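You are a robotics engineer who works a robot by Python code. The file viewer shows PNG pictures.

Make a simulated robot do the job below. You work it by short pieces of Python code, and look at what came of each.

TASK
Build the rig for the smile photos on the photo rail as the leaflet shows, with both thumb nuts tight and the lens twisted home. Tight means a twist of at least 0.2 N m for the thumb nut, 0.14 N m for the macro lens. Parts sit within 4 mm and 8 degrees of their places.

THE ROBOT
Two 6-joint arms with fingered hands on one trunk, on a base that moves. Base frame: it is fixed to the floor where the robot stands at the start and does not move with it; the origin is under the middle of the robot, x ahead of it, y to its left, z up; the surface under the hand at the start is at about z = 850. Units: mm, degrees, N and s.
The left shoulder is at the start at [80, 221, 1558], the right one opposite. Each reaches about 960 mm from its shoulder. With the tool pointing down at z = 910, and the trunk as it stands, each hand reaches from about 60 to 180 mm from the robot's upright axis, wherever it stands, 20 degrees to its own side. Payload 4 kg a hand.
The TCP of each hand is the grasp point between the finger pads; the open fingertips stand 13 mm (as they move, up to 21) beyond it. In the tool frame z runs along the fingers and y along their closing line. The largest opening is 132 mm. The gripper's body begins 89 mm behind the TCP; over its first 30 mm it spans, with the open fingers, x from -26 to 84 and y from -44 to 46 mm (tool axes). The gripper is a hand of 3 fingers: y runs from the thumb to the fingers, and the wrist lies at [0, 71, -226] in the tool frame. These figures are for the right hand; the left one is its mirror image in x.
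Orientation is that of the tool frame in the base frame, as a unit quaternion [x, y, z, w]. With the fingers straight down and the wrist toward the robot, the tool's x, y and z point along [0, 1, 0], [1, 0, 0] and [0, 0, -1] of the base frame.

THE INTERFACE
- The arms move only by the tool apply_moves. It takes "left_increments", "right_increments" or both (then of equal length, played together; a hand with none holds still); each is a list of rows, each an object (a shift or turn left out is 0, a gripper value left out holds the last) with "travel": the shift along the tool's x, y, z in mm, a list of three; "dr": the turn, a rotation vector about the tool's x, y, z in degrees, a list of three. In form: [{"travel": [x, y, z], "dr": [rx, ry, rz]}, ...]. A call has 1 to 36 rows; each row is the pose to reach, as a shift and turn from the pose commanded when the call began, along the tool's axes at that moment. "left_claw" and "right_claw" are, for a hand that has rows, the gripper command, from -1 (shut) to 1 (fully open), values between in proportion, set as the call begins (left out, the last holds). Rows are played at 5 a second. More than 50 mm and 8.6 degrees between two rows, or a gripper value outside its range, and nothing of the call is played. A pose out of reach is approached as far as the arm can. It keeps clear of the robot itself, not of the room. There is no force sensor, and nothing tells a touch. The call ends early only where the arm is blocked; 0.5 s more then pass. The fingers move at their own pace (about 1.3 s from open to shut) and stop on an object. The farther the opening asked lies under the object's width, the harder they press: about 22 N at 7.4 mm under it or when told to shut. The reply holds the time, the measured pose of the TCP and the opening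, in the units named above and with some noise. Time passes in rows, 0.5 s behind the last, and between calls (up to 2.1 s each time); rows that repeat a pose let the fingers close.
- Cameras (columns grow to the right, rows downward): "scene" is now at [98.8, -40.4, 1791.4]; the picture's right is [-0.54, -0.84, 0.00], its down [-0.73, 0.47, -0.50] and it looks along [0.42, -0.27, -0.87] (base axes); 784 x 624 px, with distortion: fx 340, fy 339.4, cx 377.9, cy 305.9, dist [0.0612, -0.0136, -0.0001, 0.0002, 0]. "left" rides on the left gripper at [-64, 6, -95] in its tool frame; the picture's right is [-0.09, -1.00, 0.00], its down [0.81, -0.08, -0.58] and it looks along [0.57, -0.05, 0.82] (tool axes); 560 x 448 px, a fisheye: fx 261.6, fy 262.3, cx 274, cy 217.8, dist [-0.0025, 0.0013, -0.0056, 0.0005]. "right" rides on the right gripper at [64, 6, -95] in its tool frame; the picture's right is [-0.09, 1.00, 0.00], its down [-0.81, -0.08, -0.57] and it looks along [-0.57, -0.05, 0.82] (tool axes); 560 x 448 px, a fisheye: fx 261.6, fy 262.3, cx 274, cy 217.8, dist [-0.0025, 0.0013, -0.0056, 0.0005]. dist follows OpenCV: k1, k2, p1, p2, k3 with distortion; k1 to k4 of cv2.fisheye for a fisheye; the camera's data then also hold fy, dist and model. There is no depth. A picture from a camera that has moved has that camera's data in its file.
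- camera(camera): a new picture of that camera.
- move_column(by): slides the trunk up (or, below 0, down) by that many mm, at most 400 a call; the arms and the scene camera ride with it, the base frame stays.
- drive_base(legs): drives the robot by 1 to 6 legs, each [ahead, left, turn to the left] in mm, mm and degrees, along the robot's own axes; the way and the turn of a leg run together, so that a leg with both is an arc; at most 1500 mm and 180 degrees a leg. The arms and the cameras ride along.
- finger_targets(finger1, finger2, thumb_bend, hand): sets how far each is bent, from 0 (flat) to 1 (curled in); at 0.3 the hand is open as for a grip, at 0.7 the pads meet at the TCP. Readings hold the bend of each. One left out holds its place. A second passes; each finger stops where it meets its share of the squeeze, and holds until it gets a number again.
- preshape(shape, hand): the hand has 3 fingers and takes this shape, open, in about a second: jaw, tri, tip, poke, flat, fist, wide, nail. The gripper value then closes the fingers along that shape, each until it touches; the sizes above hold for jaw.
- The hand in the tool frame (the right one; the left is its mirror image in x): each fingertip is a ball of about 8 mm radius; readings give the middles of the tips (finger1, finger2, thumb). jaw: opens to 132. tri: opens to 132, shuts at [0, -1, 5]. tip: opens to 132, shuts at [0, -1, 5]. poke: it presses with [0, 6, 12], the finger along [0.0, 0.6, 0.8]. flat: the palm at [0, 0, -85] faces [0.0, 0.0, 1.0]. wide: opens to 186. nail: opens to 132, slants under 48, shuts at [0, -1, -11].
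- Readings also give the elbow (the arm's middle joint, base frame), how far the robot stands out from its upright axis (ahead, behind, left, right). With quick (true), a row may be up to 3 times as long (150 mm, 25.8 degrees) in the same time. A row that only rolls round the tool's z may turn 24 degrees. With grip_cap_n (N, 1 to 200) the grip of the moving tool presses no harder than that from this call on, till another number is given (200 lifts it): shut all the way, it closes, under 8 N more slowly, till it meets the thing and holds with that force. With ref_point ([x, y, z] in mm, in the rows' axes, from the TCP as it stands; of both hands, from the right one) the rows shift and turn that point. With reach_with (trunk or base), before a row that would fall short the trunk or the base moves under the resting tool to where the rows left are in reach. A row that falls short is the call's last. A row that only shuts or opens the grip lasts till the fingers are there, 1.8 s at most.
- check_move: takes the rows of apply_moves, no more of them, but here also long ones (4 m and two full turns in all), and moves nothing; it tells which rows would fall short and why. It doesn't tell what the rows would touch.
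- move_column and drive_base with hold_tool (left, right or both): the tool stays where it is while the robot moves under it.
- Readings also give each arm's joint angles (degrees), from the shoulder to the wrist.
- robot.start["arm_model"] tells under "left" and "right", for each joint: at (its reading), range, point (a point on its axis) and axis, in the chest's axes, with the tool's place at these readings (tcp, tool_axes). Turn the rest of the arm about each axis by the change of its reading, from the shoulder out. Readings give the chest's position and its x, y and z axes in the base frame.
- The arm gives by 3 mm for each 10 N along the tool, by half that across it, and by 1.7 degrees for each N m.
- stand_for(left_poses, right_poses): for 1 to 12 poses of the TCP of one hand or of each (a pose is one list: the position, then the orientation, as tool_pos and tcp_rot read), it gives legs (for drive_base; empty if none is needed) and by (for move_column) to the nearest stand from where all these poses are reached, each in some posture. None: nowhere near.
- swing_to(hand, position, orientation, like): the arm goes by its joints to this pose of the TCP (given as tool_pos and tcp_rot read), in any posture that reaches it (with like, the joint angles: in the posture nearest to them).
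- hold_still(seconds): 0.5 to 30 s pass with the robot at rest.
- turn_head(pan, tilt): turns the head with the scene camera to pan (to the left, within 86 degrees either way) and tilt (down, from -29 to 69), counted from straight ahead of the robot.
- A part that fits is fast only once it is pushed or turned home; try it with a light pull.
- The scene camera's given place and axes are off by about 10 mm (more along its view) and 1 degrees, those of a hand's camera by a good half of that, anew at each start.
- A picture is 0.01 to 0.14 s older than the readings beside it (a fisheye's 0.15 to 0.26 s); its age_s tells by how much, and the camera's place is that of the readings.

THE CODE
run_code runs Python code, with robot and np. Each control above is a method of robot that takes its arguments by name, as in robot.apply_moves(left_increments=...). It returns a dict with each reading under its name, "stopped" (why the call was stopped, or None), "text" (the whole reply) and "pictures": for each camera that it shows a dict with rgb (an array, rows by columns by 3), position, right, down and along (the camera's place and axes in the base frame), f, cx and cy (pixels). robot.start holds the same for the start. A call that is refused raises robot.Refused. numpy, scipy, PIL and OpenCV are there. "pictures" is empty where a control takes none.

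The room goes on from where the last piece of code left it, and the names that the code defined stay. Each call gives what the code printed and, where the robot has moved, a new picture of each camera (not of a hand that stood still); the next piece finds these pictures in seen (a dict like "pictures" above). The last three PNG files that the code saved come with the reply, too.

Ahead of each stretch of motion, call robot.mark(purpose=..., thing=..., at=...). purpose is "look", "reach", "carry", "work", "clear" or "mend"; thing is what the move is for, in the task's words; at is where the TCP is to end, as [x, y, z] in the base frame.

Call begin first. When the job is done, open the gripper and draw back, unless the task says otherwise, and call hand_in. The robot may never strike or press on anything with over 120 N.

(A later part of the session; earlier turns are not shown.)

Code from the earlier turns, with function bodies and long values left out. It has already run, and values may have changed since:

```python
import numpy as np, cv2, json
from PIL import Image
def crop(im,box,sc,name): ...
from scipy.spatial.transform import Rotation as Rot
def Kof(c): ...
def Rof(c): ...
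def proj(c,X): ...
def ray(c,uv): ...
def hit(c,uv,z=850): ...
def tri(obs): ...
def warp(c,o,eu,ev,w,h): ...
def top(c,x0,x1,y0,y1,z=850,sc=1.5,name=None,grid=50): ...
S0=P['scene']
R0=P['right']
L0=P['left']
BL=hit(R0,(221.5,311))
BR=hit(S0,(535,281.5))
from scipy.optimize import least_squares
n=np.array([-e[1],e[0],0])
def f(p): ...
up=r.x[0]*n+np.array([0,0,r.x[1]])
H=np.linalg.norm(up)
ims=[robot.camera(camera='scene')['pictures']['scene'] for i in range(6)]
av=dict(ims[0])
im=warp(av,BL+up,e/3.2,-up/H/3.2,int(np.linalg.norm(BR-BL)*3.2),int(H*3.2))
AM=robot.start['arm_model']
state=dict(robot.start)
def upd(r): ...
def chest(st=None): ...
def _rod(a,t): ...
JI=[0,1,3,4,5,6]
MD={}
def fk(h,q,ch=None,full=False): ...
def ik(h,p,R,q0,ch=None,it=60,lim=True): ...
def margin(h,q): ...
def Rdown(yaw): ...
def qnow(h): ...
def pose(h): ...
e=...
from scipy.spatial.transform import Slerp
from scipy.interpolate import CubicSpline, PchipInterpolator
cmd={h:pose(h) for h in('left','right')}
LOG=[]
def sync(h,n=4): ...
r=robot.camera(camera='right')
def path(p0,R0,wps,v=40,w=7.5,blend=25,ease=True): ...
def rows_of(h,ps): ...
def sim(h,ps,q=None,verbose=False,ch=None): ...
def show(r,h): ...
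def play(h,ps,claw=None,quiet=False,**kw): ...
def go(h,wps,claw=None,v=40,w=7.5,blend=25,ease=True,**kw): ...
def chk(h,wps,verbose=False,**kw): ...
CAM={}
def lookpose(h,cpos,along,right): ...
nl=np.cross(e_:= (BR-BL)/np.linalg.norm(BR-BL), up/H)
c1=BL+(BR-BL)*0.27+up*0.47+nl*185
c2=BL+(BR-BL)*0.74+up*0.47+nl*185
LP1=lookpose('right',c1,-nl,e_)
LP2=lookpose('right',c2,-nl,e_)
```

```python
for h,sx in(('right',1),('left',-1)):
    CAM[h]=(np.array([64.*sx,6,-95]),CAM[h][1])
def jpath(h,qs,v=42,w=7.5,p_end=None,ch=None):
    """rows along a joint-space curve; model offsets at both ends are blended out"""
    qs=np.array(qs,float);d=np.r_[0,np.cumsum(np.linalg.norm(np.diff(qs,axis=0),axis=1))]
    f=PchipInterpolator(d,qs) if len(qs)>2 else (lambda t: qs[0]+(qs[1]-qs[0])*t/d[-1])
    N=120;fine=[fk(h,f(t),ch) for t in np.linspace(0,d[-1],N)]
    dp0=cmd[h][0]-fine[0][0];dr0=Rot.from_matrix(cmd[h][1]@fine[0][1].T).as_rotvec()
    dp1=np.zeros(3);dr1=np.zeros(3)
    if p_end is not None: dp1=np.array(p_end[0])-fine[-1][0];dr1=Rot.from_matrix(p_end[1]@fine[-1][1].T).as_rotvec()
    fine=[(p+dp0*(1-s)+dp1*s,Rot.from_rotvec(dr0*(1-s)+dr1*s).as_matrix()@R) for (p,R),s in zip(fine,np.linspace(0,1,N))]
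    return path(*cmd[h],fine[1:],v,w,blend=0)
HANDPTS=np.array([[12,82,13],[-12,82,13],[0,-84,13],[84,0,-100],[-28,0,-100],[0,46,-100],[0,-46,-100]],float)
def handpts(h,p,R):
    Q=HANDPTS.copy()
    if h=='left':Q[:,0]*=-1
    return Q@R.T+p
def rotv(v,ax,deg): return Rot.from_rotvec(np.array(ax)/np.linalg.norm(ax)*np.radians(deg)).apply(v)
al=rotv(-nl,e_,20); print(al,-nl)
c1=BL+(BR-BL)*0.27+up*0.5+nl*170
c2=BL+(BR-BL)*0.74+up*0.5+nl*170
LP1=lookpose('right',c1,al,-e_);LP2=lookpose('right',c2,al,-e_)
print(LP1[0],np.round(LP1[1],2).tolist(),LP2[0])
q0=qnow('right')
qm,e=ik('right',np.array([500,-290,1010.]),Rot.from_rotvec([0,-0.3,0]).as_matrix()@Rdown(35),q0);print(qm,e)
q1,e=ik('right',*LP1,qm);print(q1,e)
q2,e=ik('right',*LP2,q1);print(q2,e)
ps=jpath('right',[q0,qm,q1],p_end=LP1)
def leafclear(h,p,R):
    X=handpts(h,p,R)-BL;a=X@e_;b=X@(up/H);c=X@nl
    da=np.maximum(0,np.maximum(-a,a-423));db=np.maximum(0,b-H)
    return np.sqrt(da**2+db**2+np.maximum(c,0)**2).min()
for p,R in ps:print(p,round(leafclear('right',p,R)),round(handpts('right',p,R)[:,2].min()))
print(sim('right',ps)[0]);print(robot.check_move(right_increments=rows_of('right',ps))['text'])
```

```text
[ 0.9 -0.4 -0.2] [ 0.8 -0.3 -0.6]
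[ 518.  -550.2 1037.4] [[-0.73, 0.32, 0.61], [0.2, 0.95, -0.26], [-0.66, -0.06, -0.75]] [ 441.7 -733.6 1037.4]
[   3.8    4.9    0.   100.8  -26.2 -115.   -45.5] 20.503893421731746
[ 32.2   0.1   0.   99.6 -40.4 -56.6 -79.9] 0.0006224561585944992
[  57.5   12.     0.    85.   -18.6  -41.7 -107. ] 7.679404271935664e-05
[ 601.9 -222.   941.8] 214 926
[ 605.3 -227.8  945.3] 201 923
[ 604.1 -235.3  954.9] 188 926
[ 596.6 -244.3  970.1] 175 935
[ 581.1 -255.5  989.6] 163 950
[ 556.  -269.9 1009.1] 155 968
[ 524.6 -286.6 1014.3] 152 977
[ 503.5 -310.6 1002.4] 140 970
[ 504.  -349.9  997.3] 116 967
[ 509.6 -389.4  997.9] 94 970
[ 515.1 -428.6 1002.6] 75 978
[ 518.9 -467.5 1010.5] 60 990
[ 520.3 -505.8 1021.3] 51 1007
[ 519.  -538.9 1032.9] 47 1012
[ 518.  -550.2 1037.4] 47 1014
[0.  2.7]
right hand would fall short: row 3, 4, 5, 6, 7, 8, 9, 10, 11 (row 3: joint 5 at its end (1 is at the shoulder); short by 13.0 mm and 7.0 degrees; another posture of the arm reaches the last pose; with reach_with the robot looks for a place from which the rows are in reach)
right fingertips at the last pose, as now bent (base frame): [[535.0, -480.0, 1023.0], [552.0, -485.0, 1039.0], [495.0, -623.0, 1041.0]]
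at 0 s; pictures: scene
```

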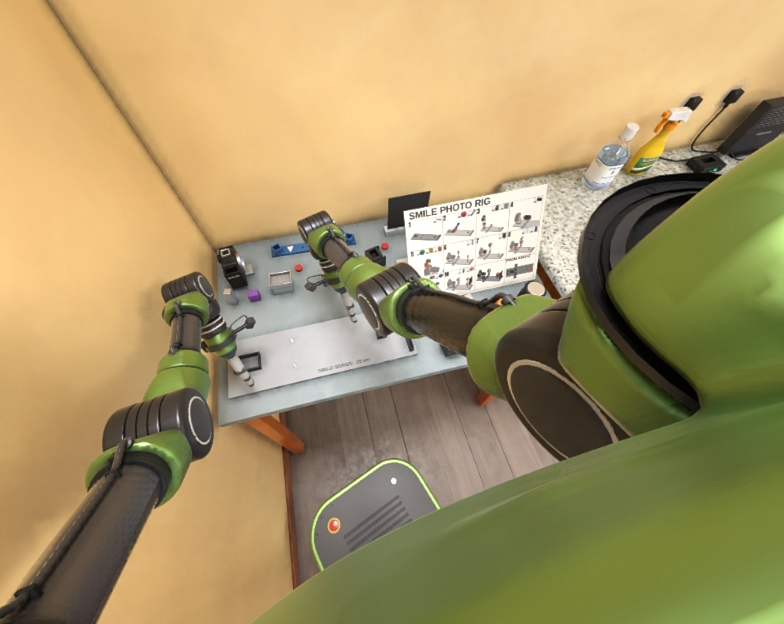

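```python
qm=np.array([10,8,0,88,-22,-92,-42.])
ps=jpath('right',[q0,qm,q1],p_end=LP1)
for p,R in ps:print(p,round(leafclear('right',p,R)),round(handpts('right',p,R)[:,2].min()))
print(sim('right',ps)[0]);print(robot.check_move(right_increments=rows_of('right',ps))['text'])
```

```text
[ 600.4 -221.6  938.4] 213 923
[ 601.3 -228.1  932. ] 198 909
[ 601.3 -239.4  929.7] 179 899
[ 600.1 -254.2  932.3] 157 895
[ 597.8 -272.2  938.8] 133 896
[ 594.4 -292.6  948.2] 107 901
[ 590.2 -314.9  958.9] 80 910
[ 585.6 -338.3  969.1] 54 921
[ 580.2 -366.   979.7] 31 935
[ 573.  -399.   991.7] 27 951
[ 563.3 -434.8 1004.1] 27 970
[ 551.4 -471.2 1015.9] 31 990
[ 537.4 -507.2 1026.5] 37 1010
[ 523.3 -539.1 1034.8] 44 1015
[ 518.  -550.2 1037.4] 47 1014
[0.8 0. ]
every row is in reach
right fingertips at the last pose, as now bent (base frame): [[535.0, -480.0, 1023.0], [552.0, -485.0, 1039.0], [495.0, -623.0, 1041.0]]
at 0 s; pictures: scene
```

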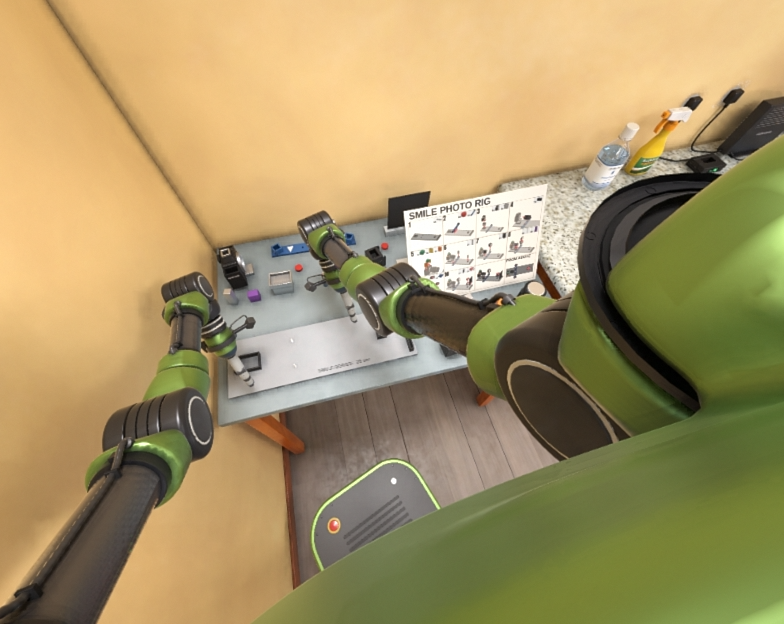

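```python
qm=np.array([8,2,0,103,-20,-97,-42.])
ps=jpath('right',[q0,qm,q1],p_end=LP1)
cl=[(leafclear('right',p,R),handpts('right',p,R)[:,2].min()) for p,R in ps]
for (p,R),c in zip(ps,cl):print(p,np.round(c))
t=robot.check_move(right_increments=rows_of('right',ps))['text'];print(t)
PICS={}
def snap(name,h,n=3):
    ims=[robot.camera(camera=h)['pictures'][h] for i in range(n)]
    c=dict(ims[-1]);c['rgb']=np.mean([i['rgb'] for i in ims],0).round().astype(np.uint8)
    c['position']=np.mean([i['position'] for i in ims],0)
    for k in('right','down','along'):c[k]=np.mean([i[k] for i in ims],0)
    c['h']=h;c['state']=dict(state)
    if h in cmd:c['cmd']=cmd[h]
    PICS[name]=c;return c
PICS['S0']=av;PICS['R0']=snap('R0','right');PICS['L0']=snap('L0','left')
if 'every row' in t and min(c[0] for c in cl)>38 and min(c[1] for c in cl)>905:
    robot.mark(purpose='look',thing='leaflet',at=[float(x) for x in LP1[0]])
    play('right',ps)
    c=snap('R1','right');snap('S1','scene')
    im=warp(c,BL+up,e_/4.5,-up/H/4.5,int(260*4.5),int(H*4.5));Image.fromarray(im).save('a.png')
```

```text
[ 600.9 -220.6  940.6] [215. 925.]
[ 601.9 -223.2  940.9] [207. 917.]
[ 599.9 -228.6  946.9] [196. 915.]
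[ 595.1 -236.5  957.9] [184. 918.]
[ 588.4 -246.7  972.9] [171. 926.]
[ 580.5 -259.5  990.2] [157. 938.]
[ 572.5 -275.1 1007. ] [140. 952.]
[ 566.2 -294.2 1018.9] [120. 964.]
[ 563.4 -317.3 1020.8] [ 96. 969.]
[ 562.9 -350.6 1022.5] [ 68. 975.]
[ 560.9 -389.6 1026. ] [ 55. 985.]
[ 556.  -429.  1029.8] [ 47. 996.]
[ 547.8 -467.9 1033.3] [  44. 1008.]
[ 536.3 -506.  1036. ] [  44. 1020.]
[ 523.2 -539.  1037.3] [  46. 1017.]
[ 518.  -550.2 1037.4] [  47. 1014.]
every row is in reach
right fingertips at the last pose, as now bent (base frame): [[535.0, -480.0, 1023.0], [552.0, -485.0, 1039.0], [495.0, -623.0, 1041.0]]
right t 4.3 pos [ 517.  -551.8 1038.2] d_cmd [-1.  -1.6  0.8] rot_err [ 0.2 -0.1  0. ] w 131.7 stopped None q [ 32.7  -0.2   0.  100.2 -39.9 -56.4 -80.3]
at 4 s; pictures: scene, right, a.png
```

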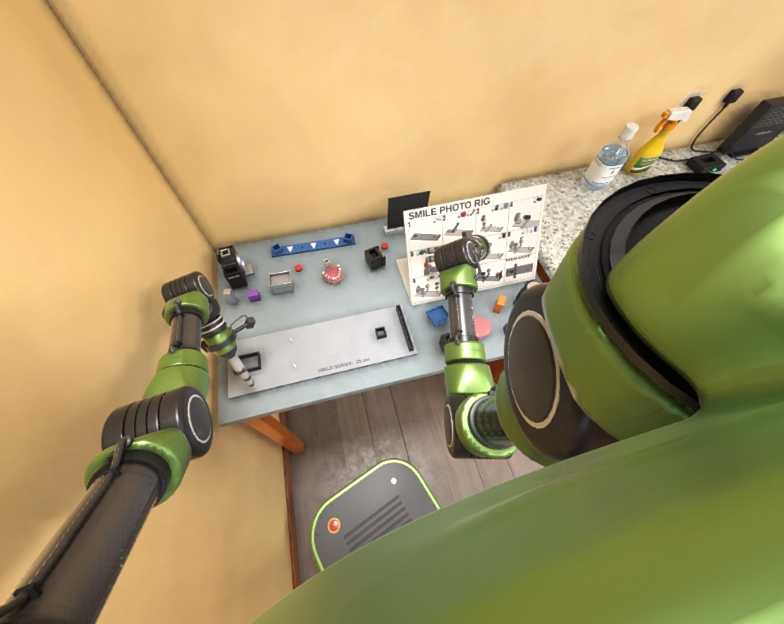

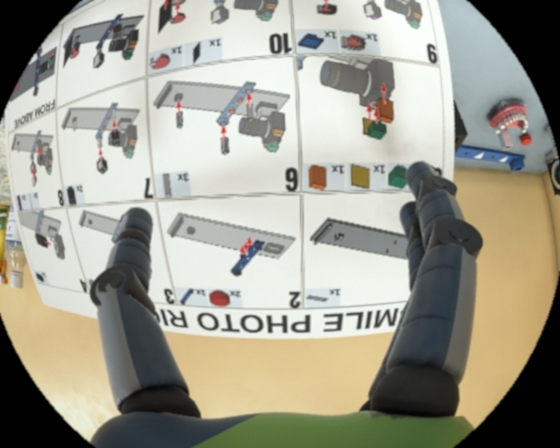

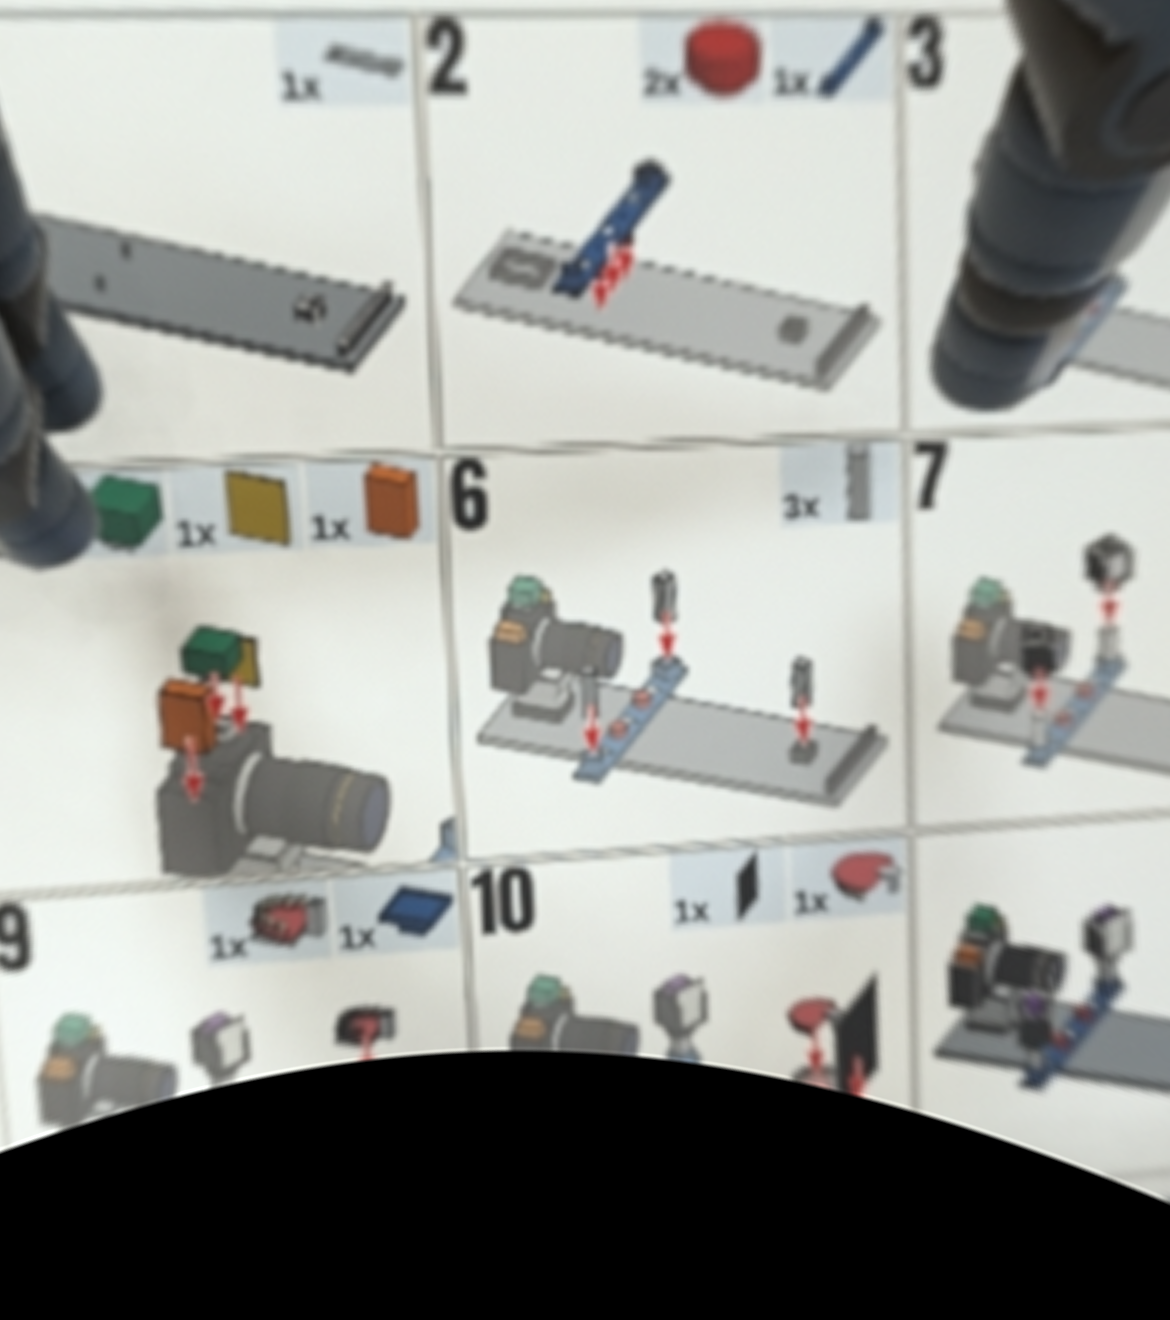

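```python
R1=PICS['R1'];S1=PICS['S1']
crop(S1['rgb'],(200,180,560,430),3.6,'c.png')
im=R1['rgb'][::-1,::-1]
crop(im,(100,130,430,448),3.8,'a.png')
```

```text
at 4 s; pictures: c.png, a.png
```

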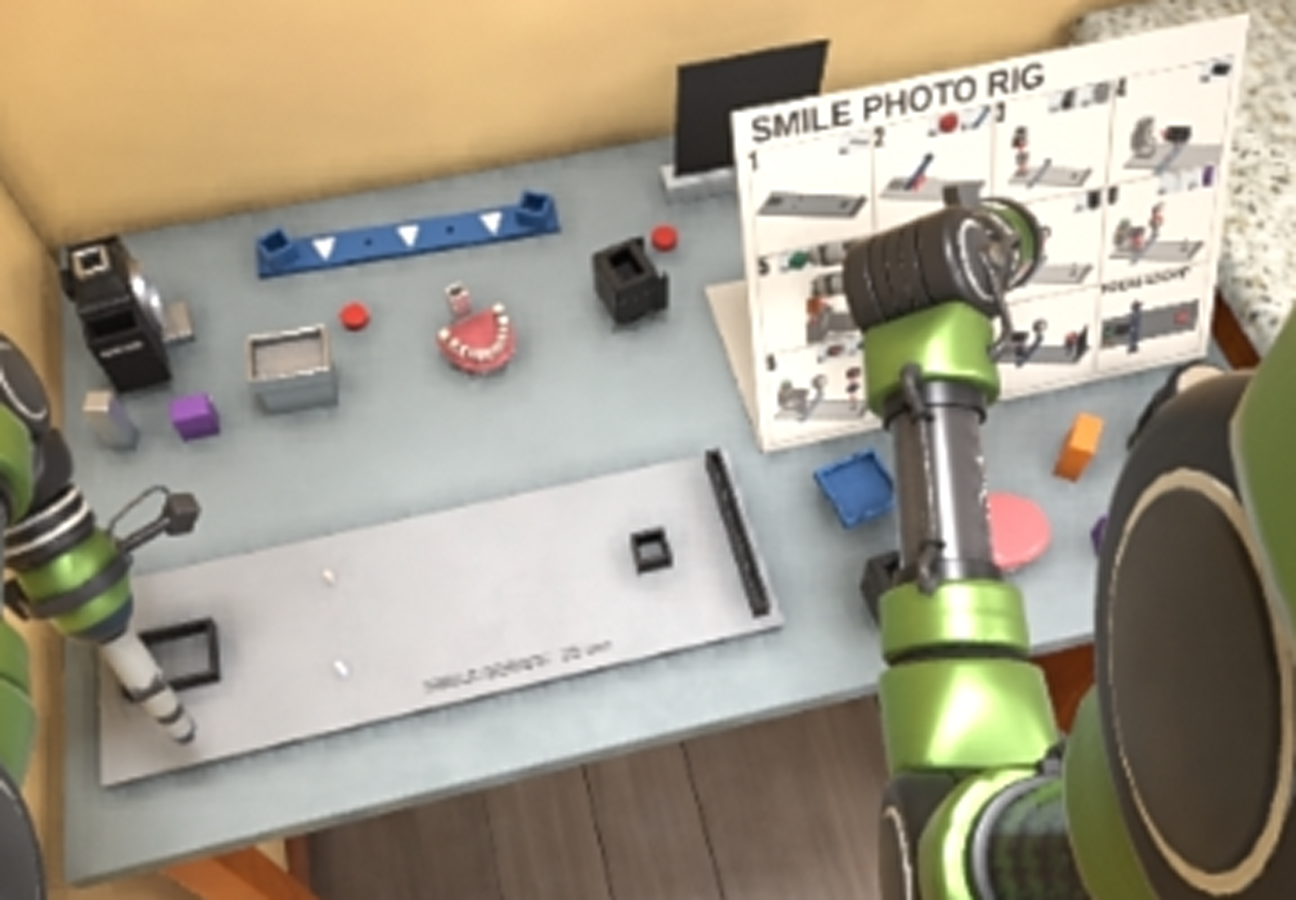

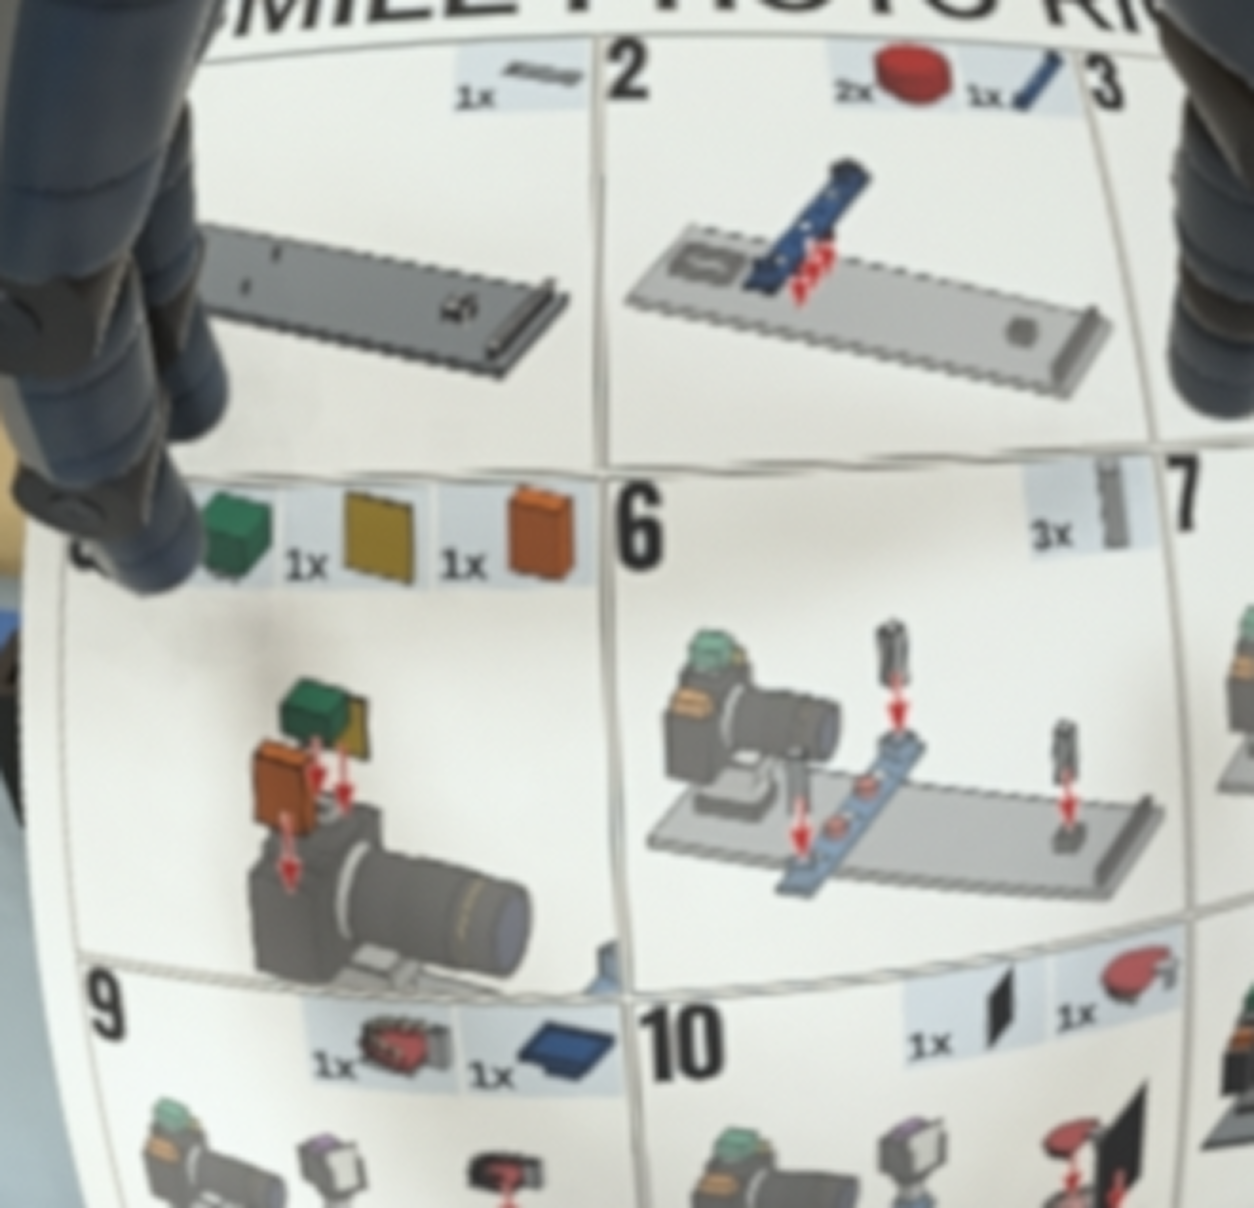

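```python
a=[(300.1,191.7),(155.1,199.6),(293.7,54.6),(146.1,75.7),(301.9,307.3),(175.3,303.3)]
b=[(443.3,245.7),(476,238.6),(444.3,272.1),(475,265.7),(442.6,216),(476.4,209.3)]
G=[]
for x,y in zip(a,b):
    X,res=tri([(R1,np.array(x)+0.37),(S0,np.array(y)-0.43)]);G.append(X);print(X,res,'off plane',round((X-BL)@nl,1))
G=np.array(G)
for uv in [(200+765/3.6,180+449/3.6),(535,281.5),(200+707/3.6,180+288/3.6)]:print(hit(S1,np.array(uv)-0.36))
u_,s_,vt=np.linalg.svd(G-G.mean(0));print(vt[2].round(2).tolist(),s_)
top(S1,300,1050,-850,250,name='a.png',sc=1.25)
```

```text
[ 537.8 -544.4 1023.4] [array([ 1.4, -1. ]), array([ 0.3, -0.2])] off plane 40.5
[ 511.8 -632.7 1024.3] [array([-12. ,   0.3]), array([-2.6, -0.3])] off plane 32.7
[ 496.2 -529.7  963.6] [array([  5. , -12.6]), array([ 0.5, -2.3])] off plane 44.0
[ 460.8 -599.3  980.1] [array([-16.9,  -5.8]), array([-2.9, -1.3])] off plane 58.1
[ 586.2 -561.8 1087.6] [array([-3.2,  1.5]), array([-0.8,  0.4])] off plane 33.3
[ 557.8 -653.4 1088.8] [array([-8. ,  0.9]), array([-2.3, -0.1])] off plane 26.5
[ 496.8 -426.2  850. ]
[ 353.5 -815.8  850. ]
[ 672.6 -482.7  850. ]
[-0.69, 0.29, 0.66] [156.3 107.8  13.6]
at 4 s; pictures: a.png
```

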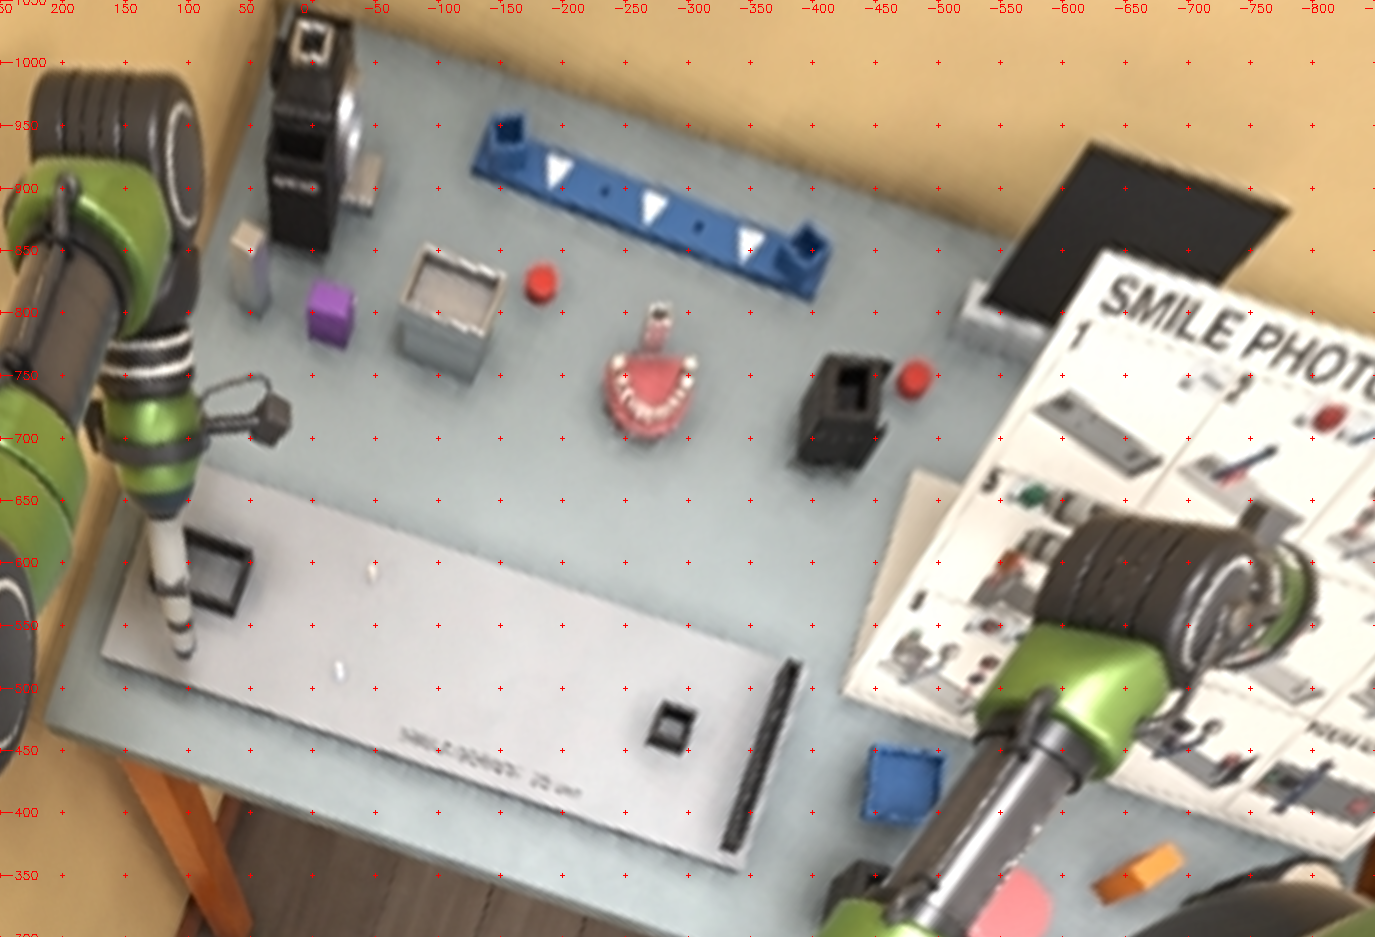

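```python
a2=[(300.1,191.7),(155.1,199.6),(293.7,54.6),(146.1,75.7),(301.9,307.3),(175.3,303.3),(559-(100+79/3.8),447-(130+957/3.8))]
gi=[(1,1),(2,1),(1,2),(2,2),(1,0),(2,0),(0,2)]
def gpts(p,gi):
    o=p[:3];yaw,tilt,hh=p[3:6]
    eu=np.array([np.cos(yaw),np.sin(yaw),0]);nv=np.array([-eu[1],eu[0],0]);dn=-(nv*np.sin(tilt)+np.array([0,0,np.cos(tilt)]))
    return np.array([o+eu*100*i+dn*hh*j for i,j in gi]),eu,dn
r=least_squares(lambda p:(proj(R1,gpts(p,gi)[0])-np.array(a2)-0.37).ravel(),[640,-480,1070,-1.92,0.6,85]);print(r.x,np.degrees(r.x[3:5]),r.fun)
LF=r.x;Gp,eu,dn=gpts(LF,gi);nl2=np.cross(eu,-dn);print(Gp,nl2.round(2).tolist(),[(round((g-BL)@nl,1)) for g in Gp])
print('tips clear',(handpts('right',*cmd['right'])-Gp[0])@nl2,'cam',(R1['position']-Gp[0])@nl2)
t=(850-Gp[-1][2])/dn[2];print('bottom',Gp[-1]+dn*t,t)
for h,c in(('right',PICS['R0']),('left',PICS['L0'])):
    p,R=np.array(robot.start[h+'_tool_pos']),Rot.from_quat(robot.start[h+'_tcp_rot']).as_matrix()
    print(proj(c,np.array(robot.start[h+'_fingertips'])@R.T+p))
```

```text
[ 635.9 -471.  1089.6   -1.9    0.5   86.9] [-107.2   29.6] [-0.8  0.1  0.2 -1.8 -0.5 -0.1  0.8  0.5 -1.4  1.1  0.8 -0.2  1.6  0.4]
[[ 565.2 -553.8 1014. ]
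 [ 535.6 -649.3 1014. ]
 [ 524.2 -541.1  938.4]
 [ 494.6 -636.6  938.4]
 [ 606.2 -566.6 1089.6]
 [ 576.6 -662.1 1089.6]
 [ 553.9 -445.6  938.4]] [-0.83, 0.26, 0.49] [np.float64(11.2), np.float64(3.4), np.float64(4.8), np.float64(-2.9), np.float64(17.5), np.float64(9.7), np.float64(12.6)]
tips clear [ 39.1  31.1  43.9 173.7 136.6 143.5 148.3] cam 161.1241658541326
bottom [ 506.  -430.7  850. ] 101.59294014766691
[[424.3 172.2]
 [415.6 212.1]
 [128.9 218.8]]
[[119.7 172.2]
 [129.4 213.4]
 [421.7 216.9]]
at 4 s; pictures: none, as the robot has not moved
```

```python
def leafpose(i,j,dist,pitch):
    c=gpts(LF,[(i,j)])[0][0]+nl2*dist
    return lookpose('right',c,rotv(-nl2,eu,pitch),-eu)
def leafimg(c,i0,i1,j0,j1,sc,name):
    o=gpts(LF,[(i0,j0)])[0][0]
    im=warp(c,o,eu/sc,dn/sc,int((i1-i0)*100*sc),int((j1-j0)*LF[5]*sc));Image.fromarray(im).save(name)
LP2=leafpose(3.0,1.1,160,16);print(LP2[0],(handpts('right',*LP2)-Gp[0])@nl2)
ps=path(*cmd['right'],[LP2]);print(sim('right',ps)[0])
robot.mark(purpose='look',thing='leaflet',at=[float(x) for x in LP2[0]])
play('right',ps)
c=snap('R2','right');snap('S2','scene')
leafimg(c,1.95,4.05,-0.05,1.05,6.5,'a.png');leafimg(c,1.95,4.05,0.95,2.05,6.5,'b.png');leafimg(c,1.95,4.05,1.95,3.05,6.5,'c.png')
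```

```text
[ 474.9 -735.4 1056.6] [ 43.1  35.3  34.6 171.1 134.7 145.1 142.5]
[48.  0.]
right t 6.3 pos [ 475.7 -735.5 1057.9] d_cmd [ 0.8 -0.1  1.3] rot_err [0.2 0.1 0.1] w 131.7 stopped None q [  56.2   15.4    0.    84.   -12.9  -42.9 -113.6]
at 6 s; pictures: scene, right, a.png, b.png, c.png
```

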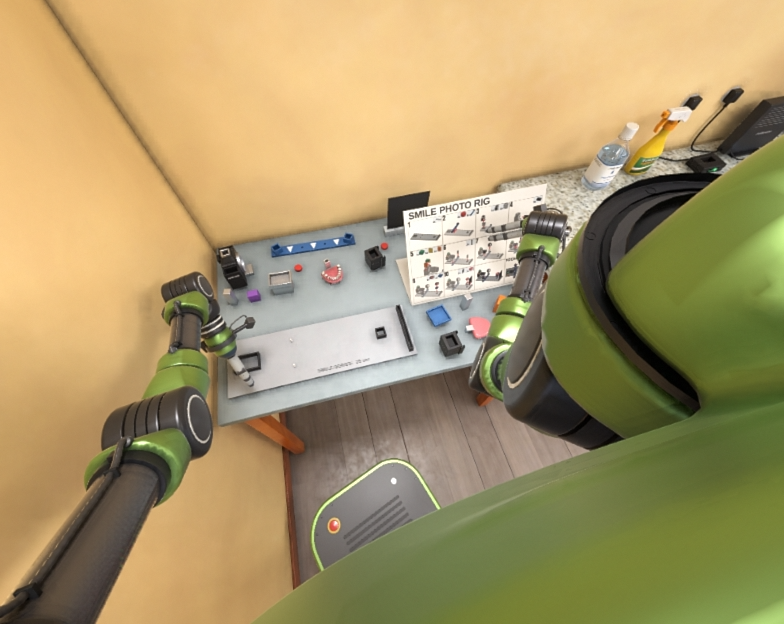

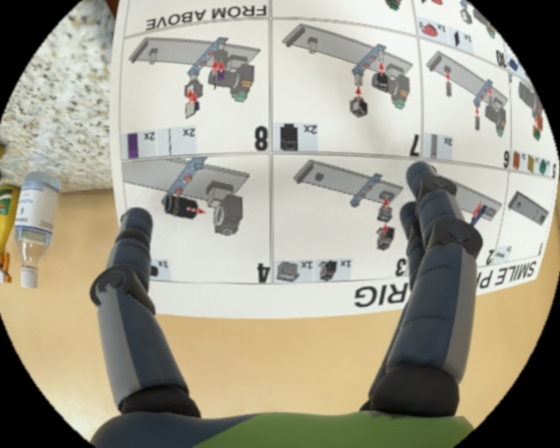

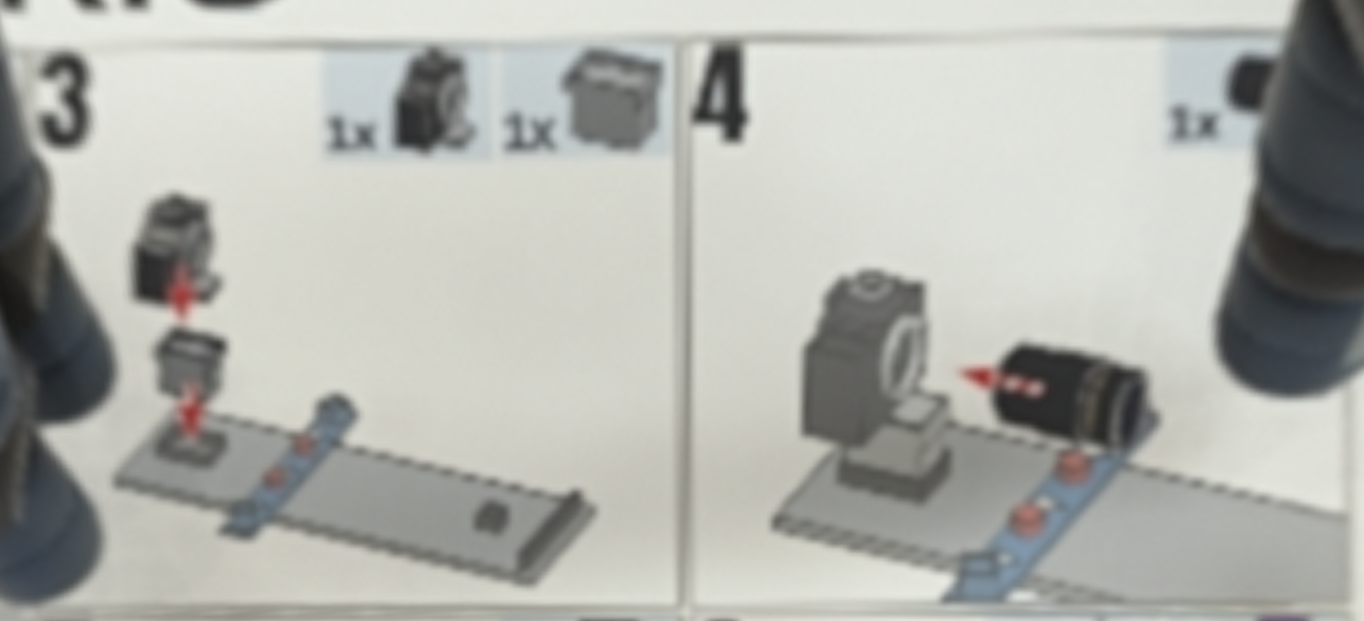

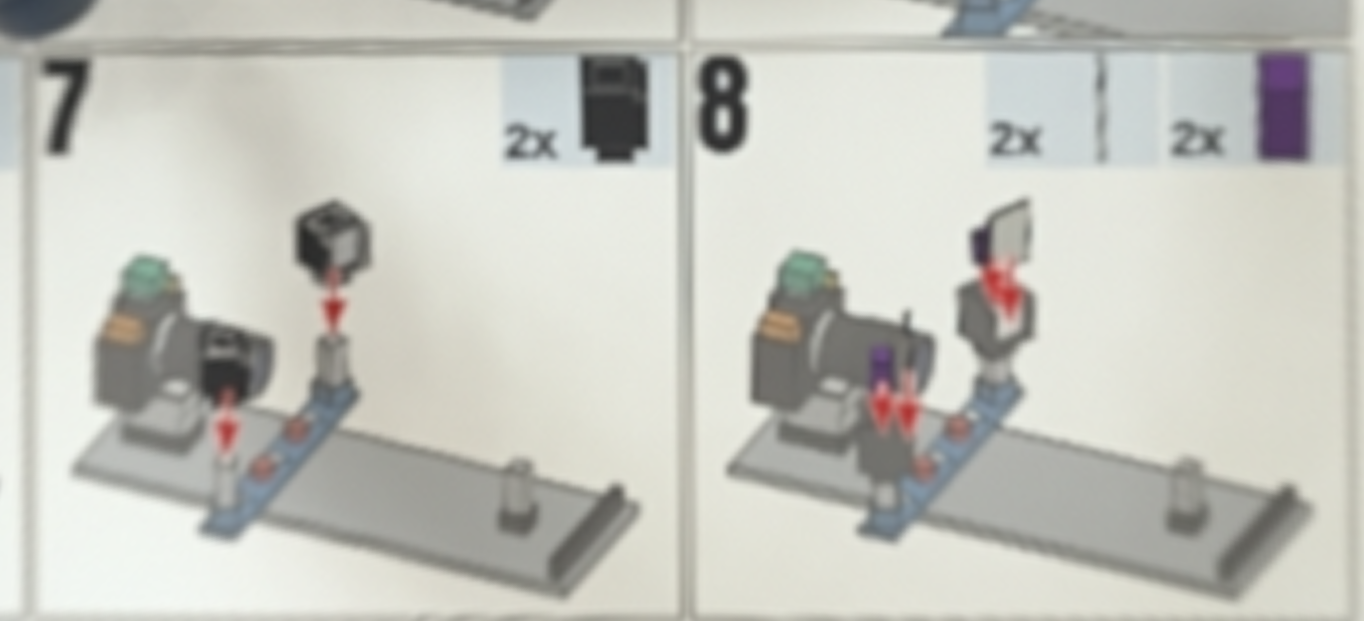

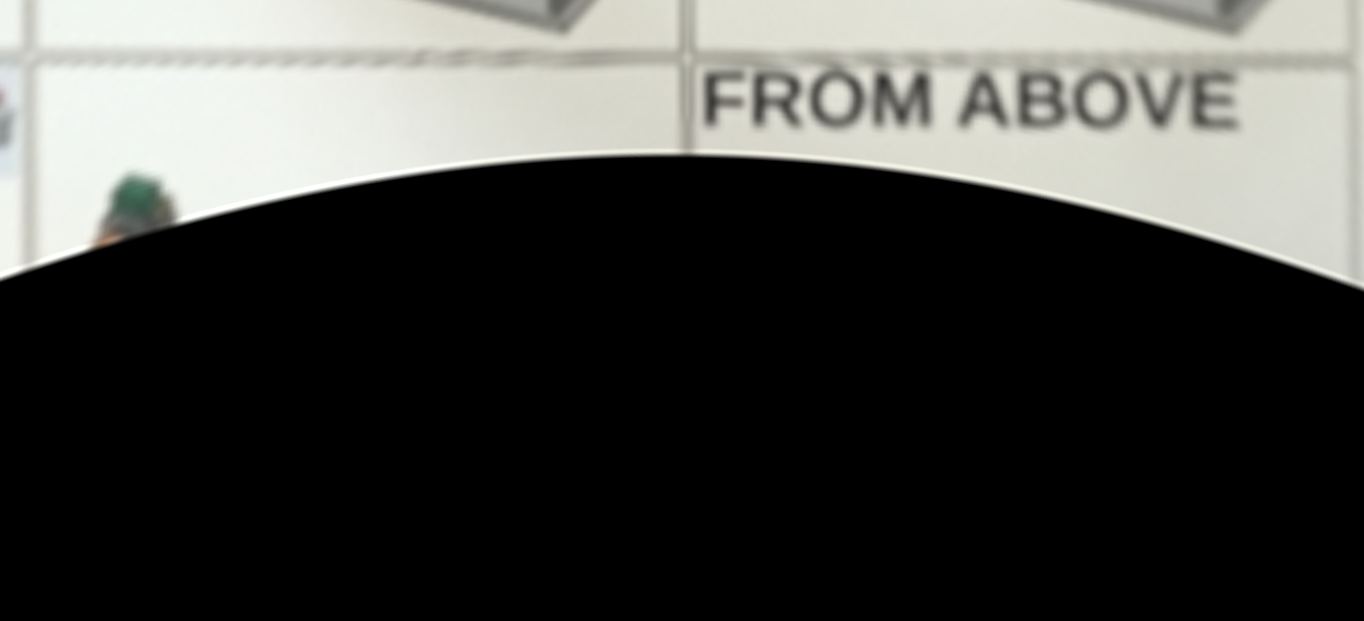

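```python
LP3=leafpose(2.95,2.15,165,-8);print(LP3[0],(handpts('right',*LP3)-Gp[0])@nl2,handpts('right',*LP3))
print(hit(S0,(536,289),950),hit(S0,(536,289),980))
ps=path(*cmd['right'],[LP3]);print(sim('right',ps)[0])
```

```text
[ 408.9 -709.7  937. ] [ 55.4  39.1  37.  181.9 105.8 127.7 121.9] [[ 418.6 -628.4  918.5]
 [ 441.  -633.1  925.7]
 [ 394.9 -793.   927.2]
 [ 301.8 -684.5 1007.5]
 [ 406.6 -705.9 1040.8]
 [ 390.1 -655.6 1031. ]
 [ 370.7 -745.5 1033.9]]
[ 305.2 -716.4  950. ] [ 297.9 -692.3  980. ]
[51.1  0. ]
at 6 s; pictures: none, as the robot has not moved
```

```python
LP3=leafpose(2.95,1.7,160,-14);print(LP3[0],(handpts('right',*LP3)-Gp[0])@nl2,handpts('right',*LP3))
ps=path(*cmd['right'],[LP3]);print(sim('right',ps)[0])
robot.mark(purpose='look',thing='leaflet',at=[float(x) for x in LP3[0]])
play('right',ps)
c=snap('R3','right');snap('S3','scene')
leafimg(c,1.95,3.05,1.95,3.05,11,'a.png');leafimg(c,2.95,4.05,1.95,3.05,11,'b.png');leafimg(c,1.95,4.05,0.95,2.05,6.5,'c.png')
```

```text
[ 423.9 -714.3  959.6] [ 55.4  37.3  34.8 177.9  93.7 117.9 111.6] [[ 431.8 -632.6  942.7]
 [ 454.8 -637.3  947.5]
 [ 408.9 -797.3  948.6]
 [ 324.4 -691.5 1041.1]
 [ 432.  -713.8 1063.1]
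 [ 414.6 -663.3 1056.6]
 [ 395.5 -753.2 1058.6]]
[51.3  0. ]
right t 8.0 pos [ 423.9 -715.6  959.9] d_cmd [ 0.  -1.3  0.3] rot_err [ 0.1 -0.  -0.1] w 131.7 stopped None q [  52.7   21.8    0.    67.4  -28.7  -56.3 -117.4]
at 8 s; pictures: scene, right, a.png, b.png, c.png
```

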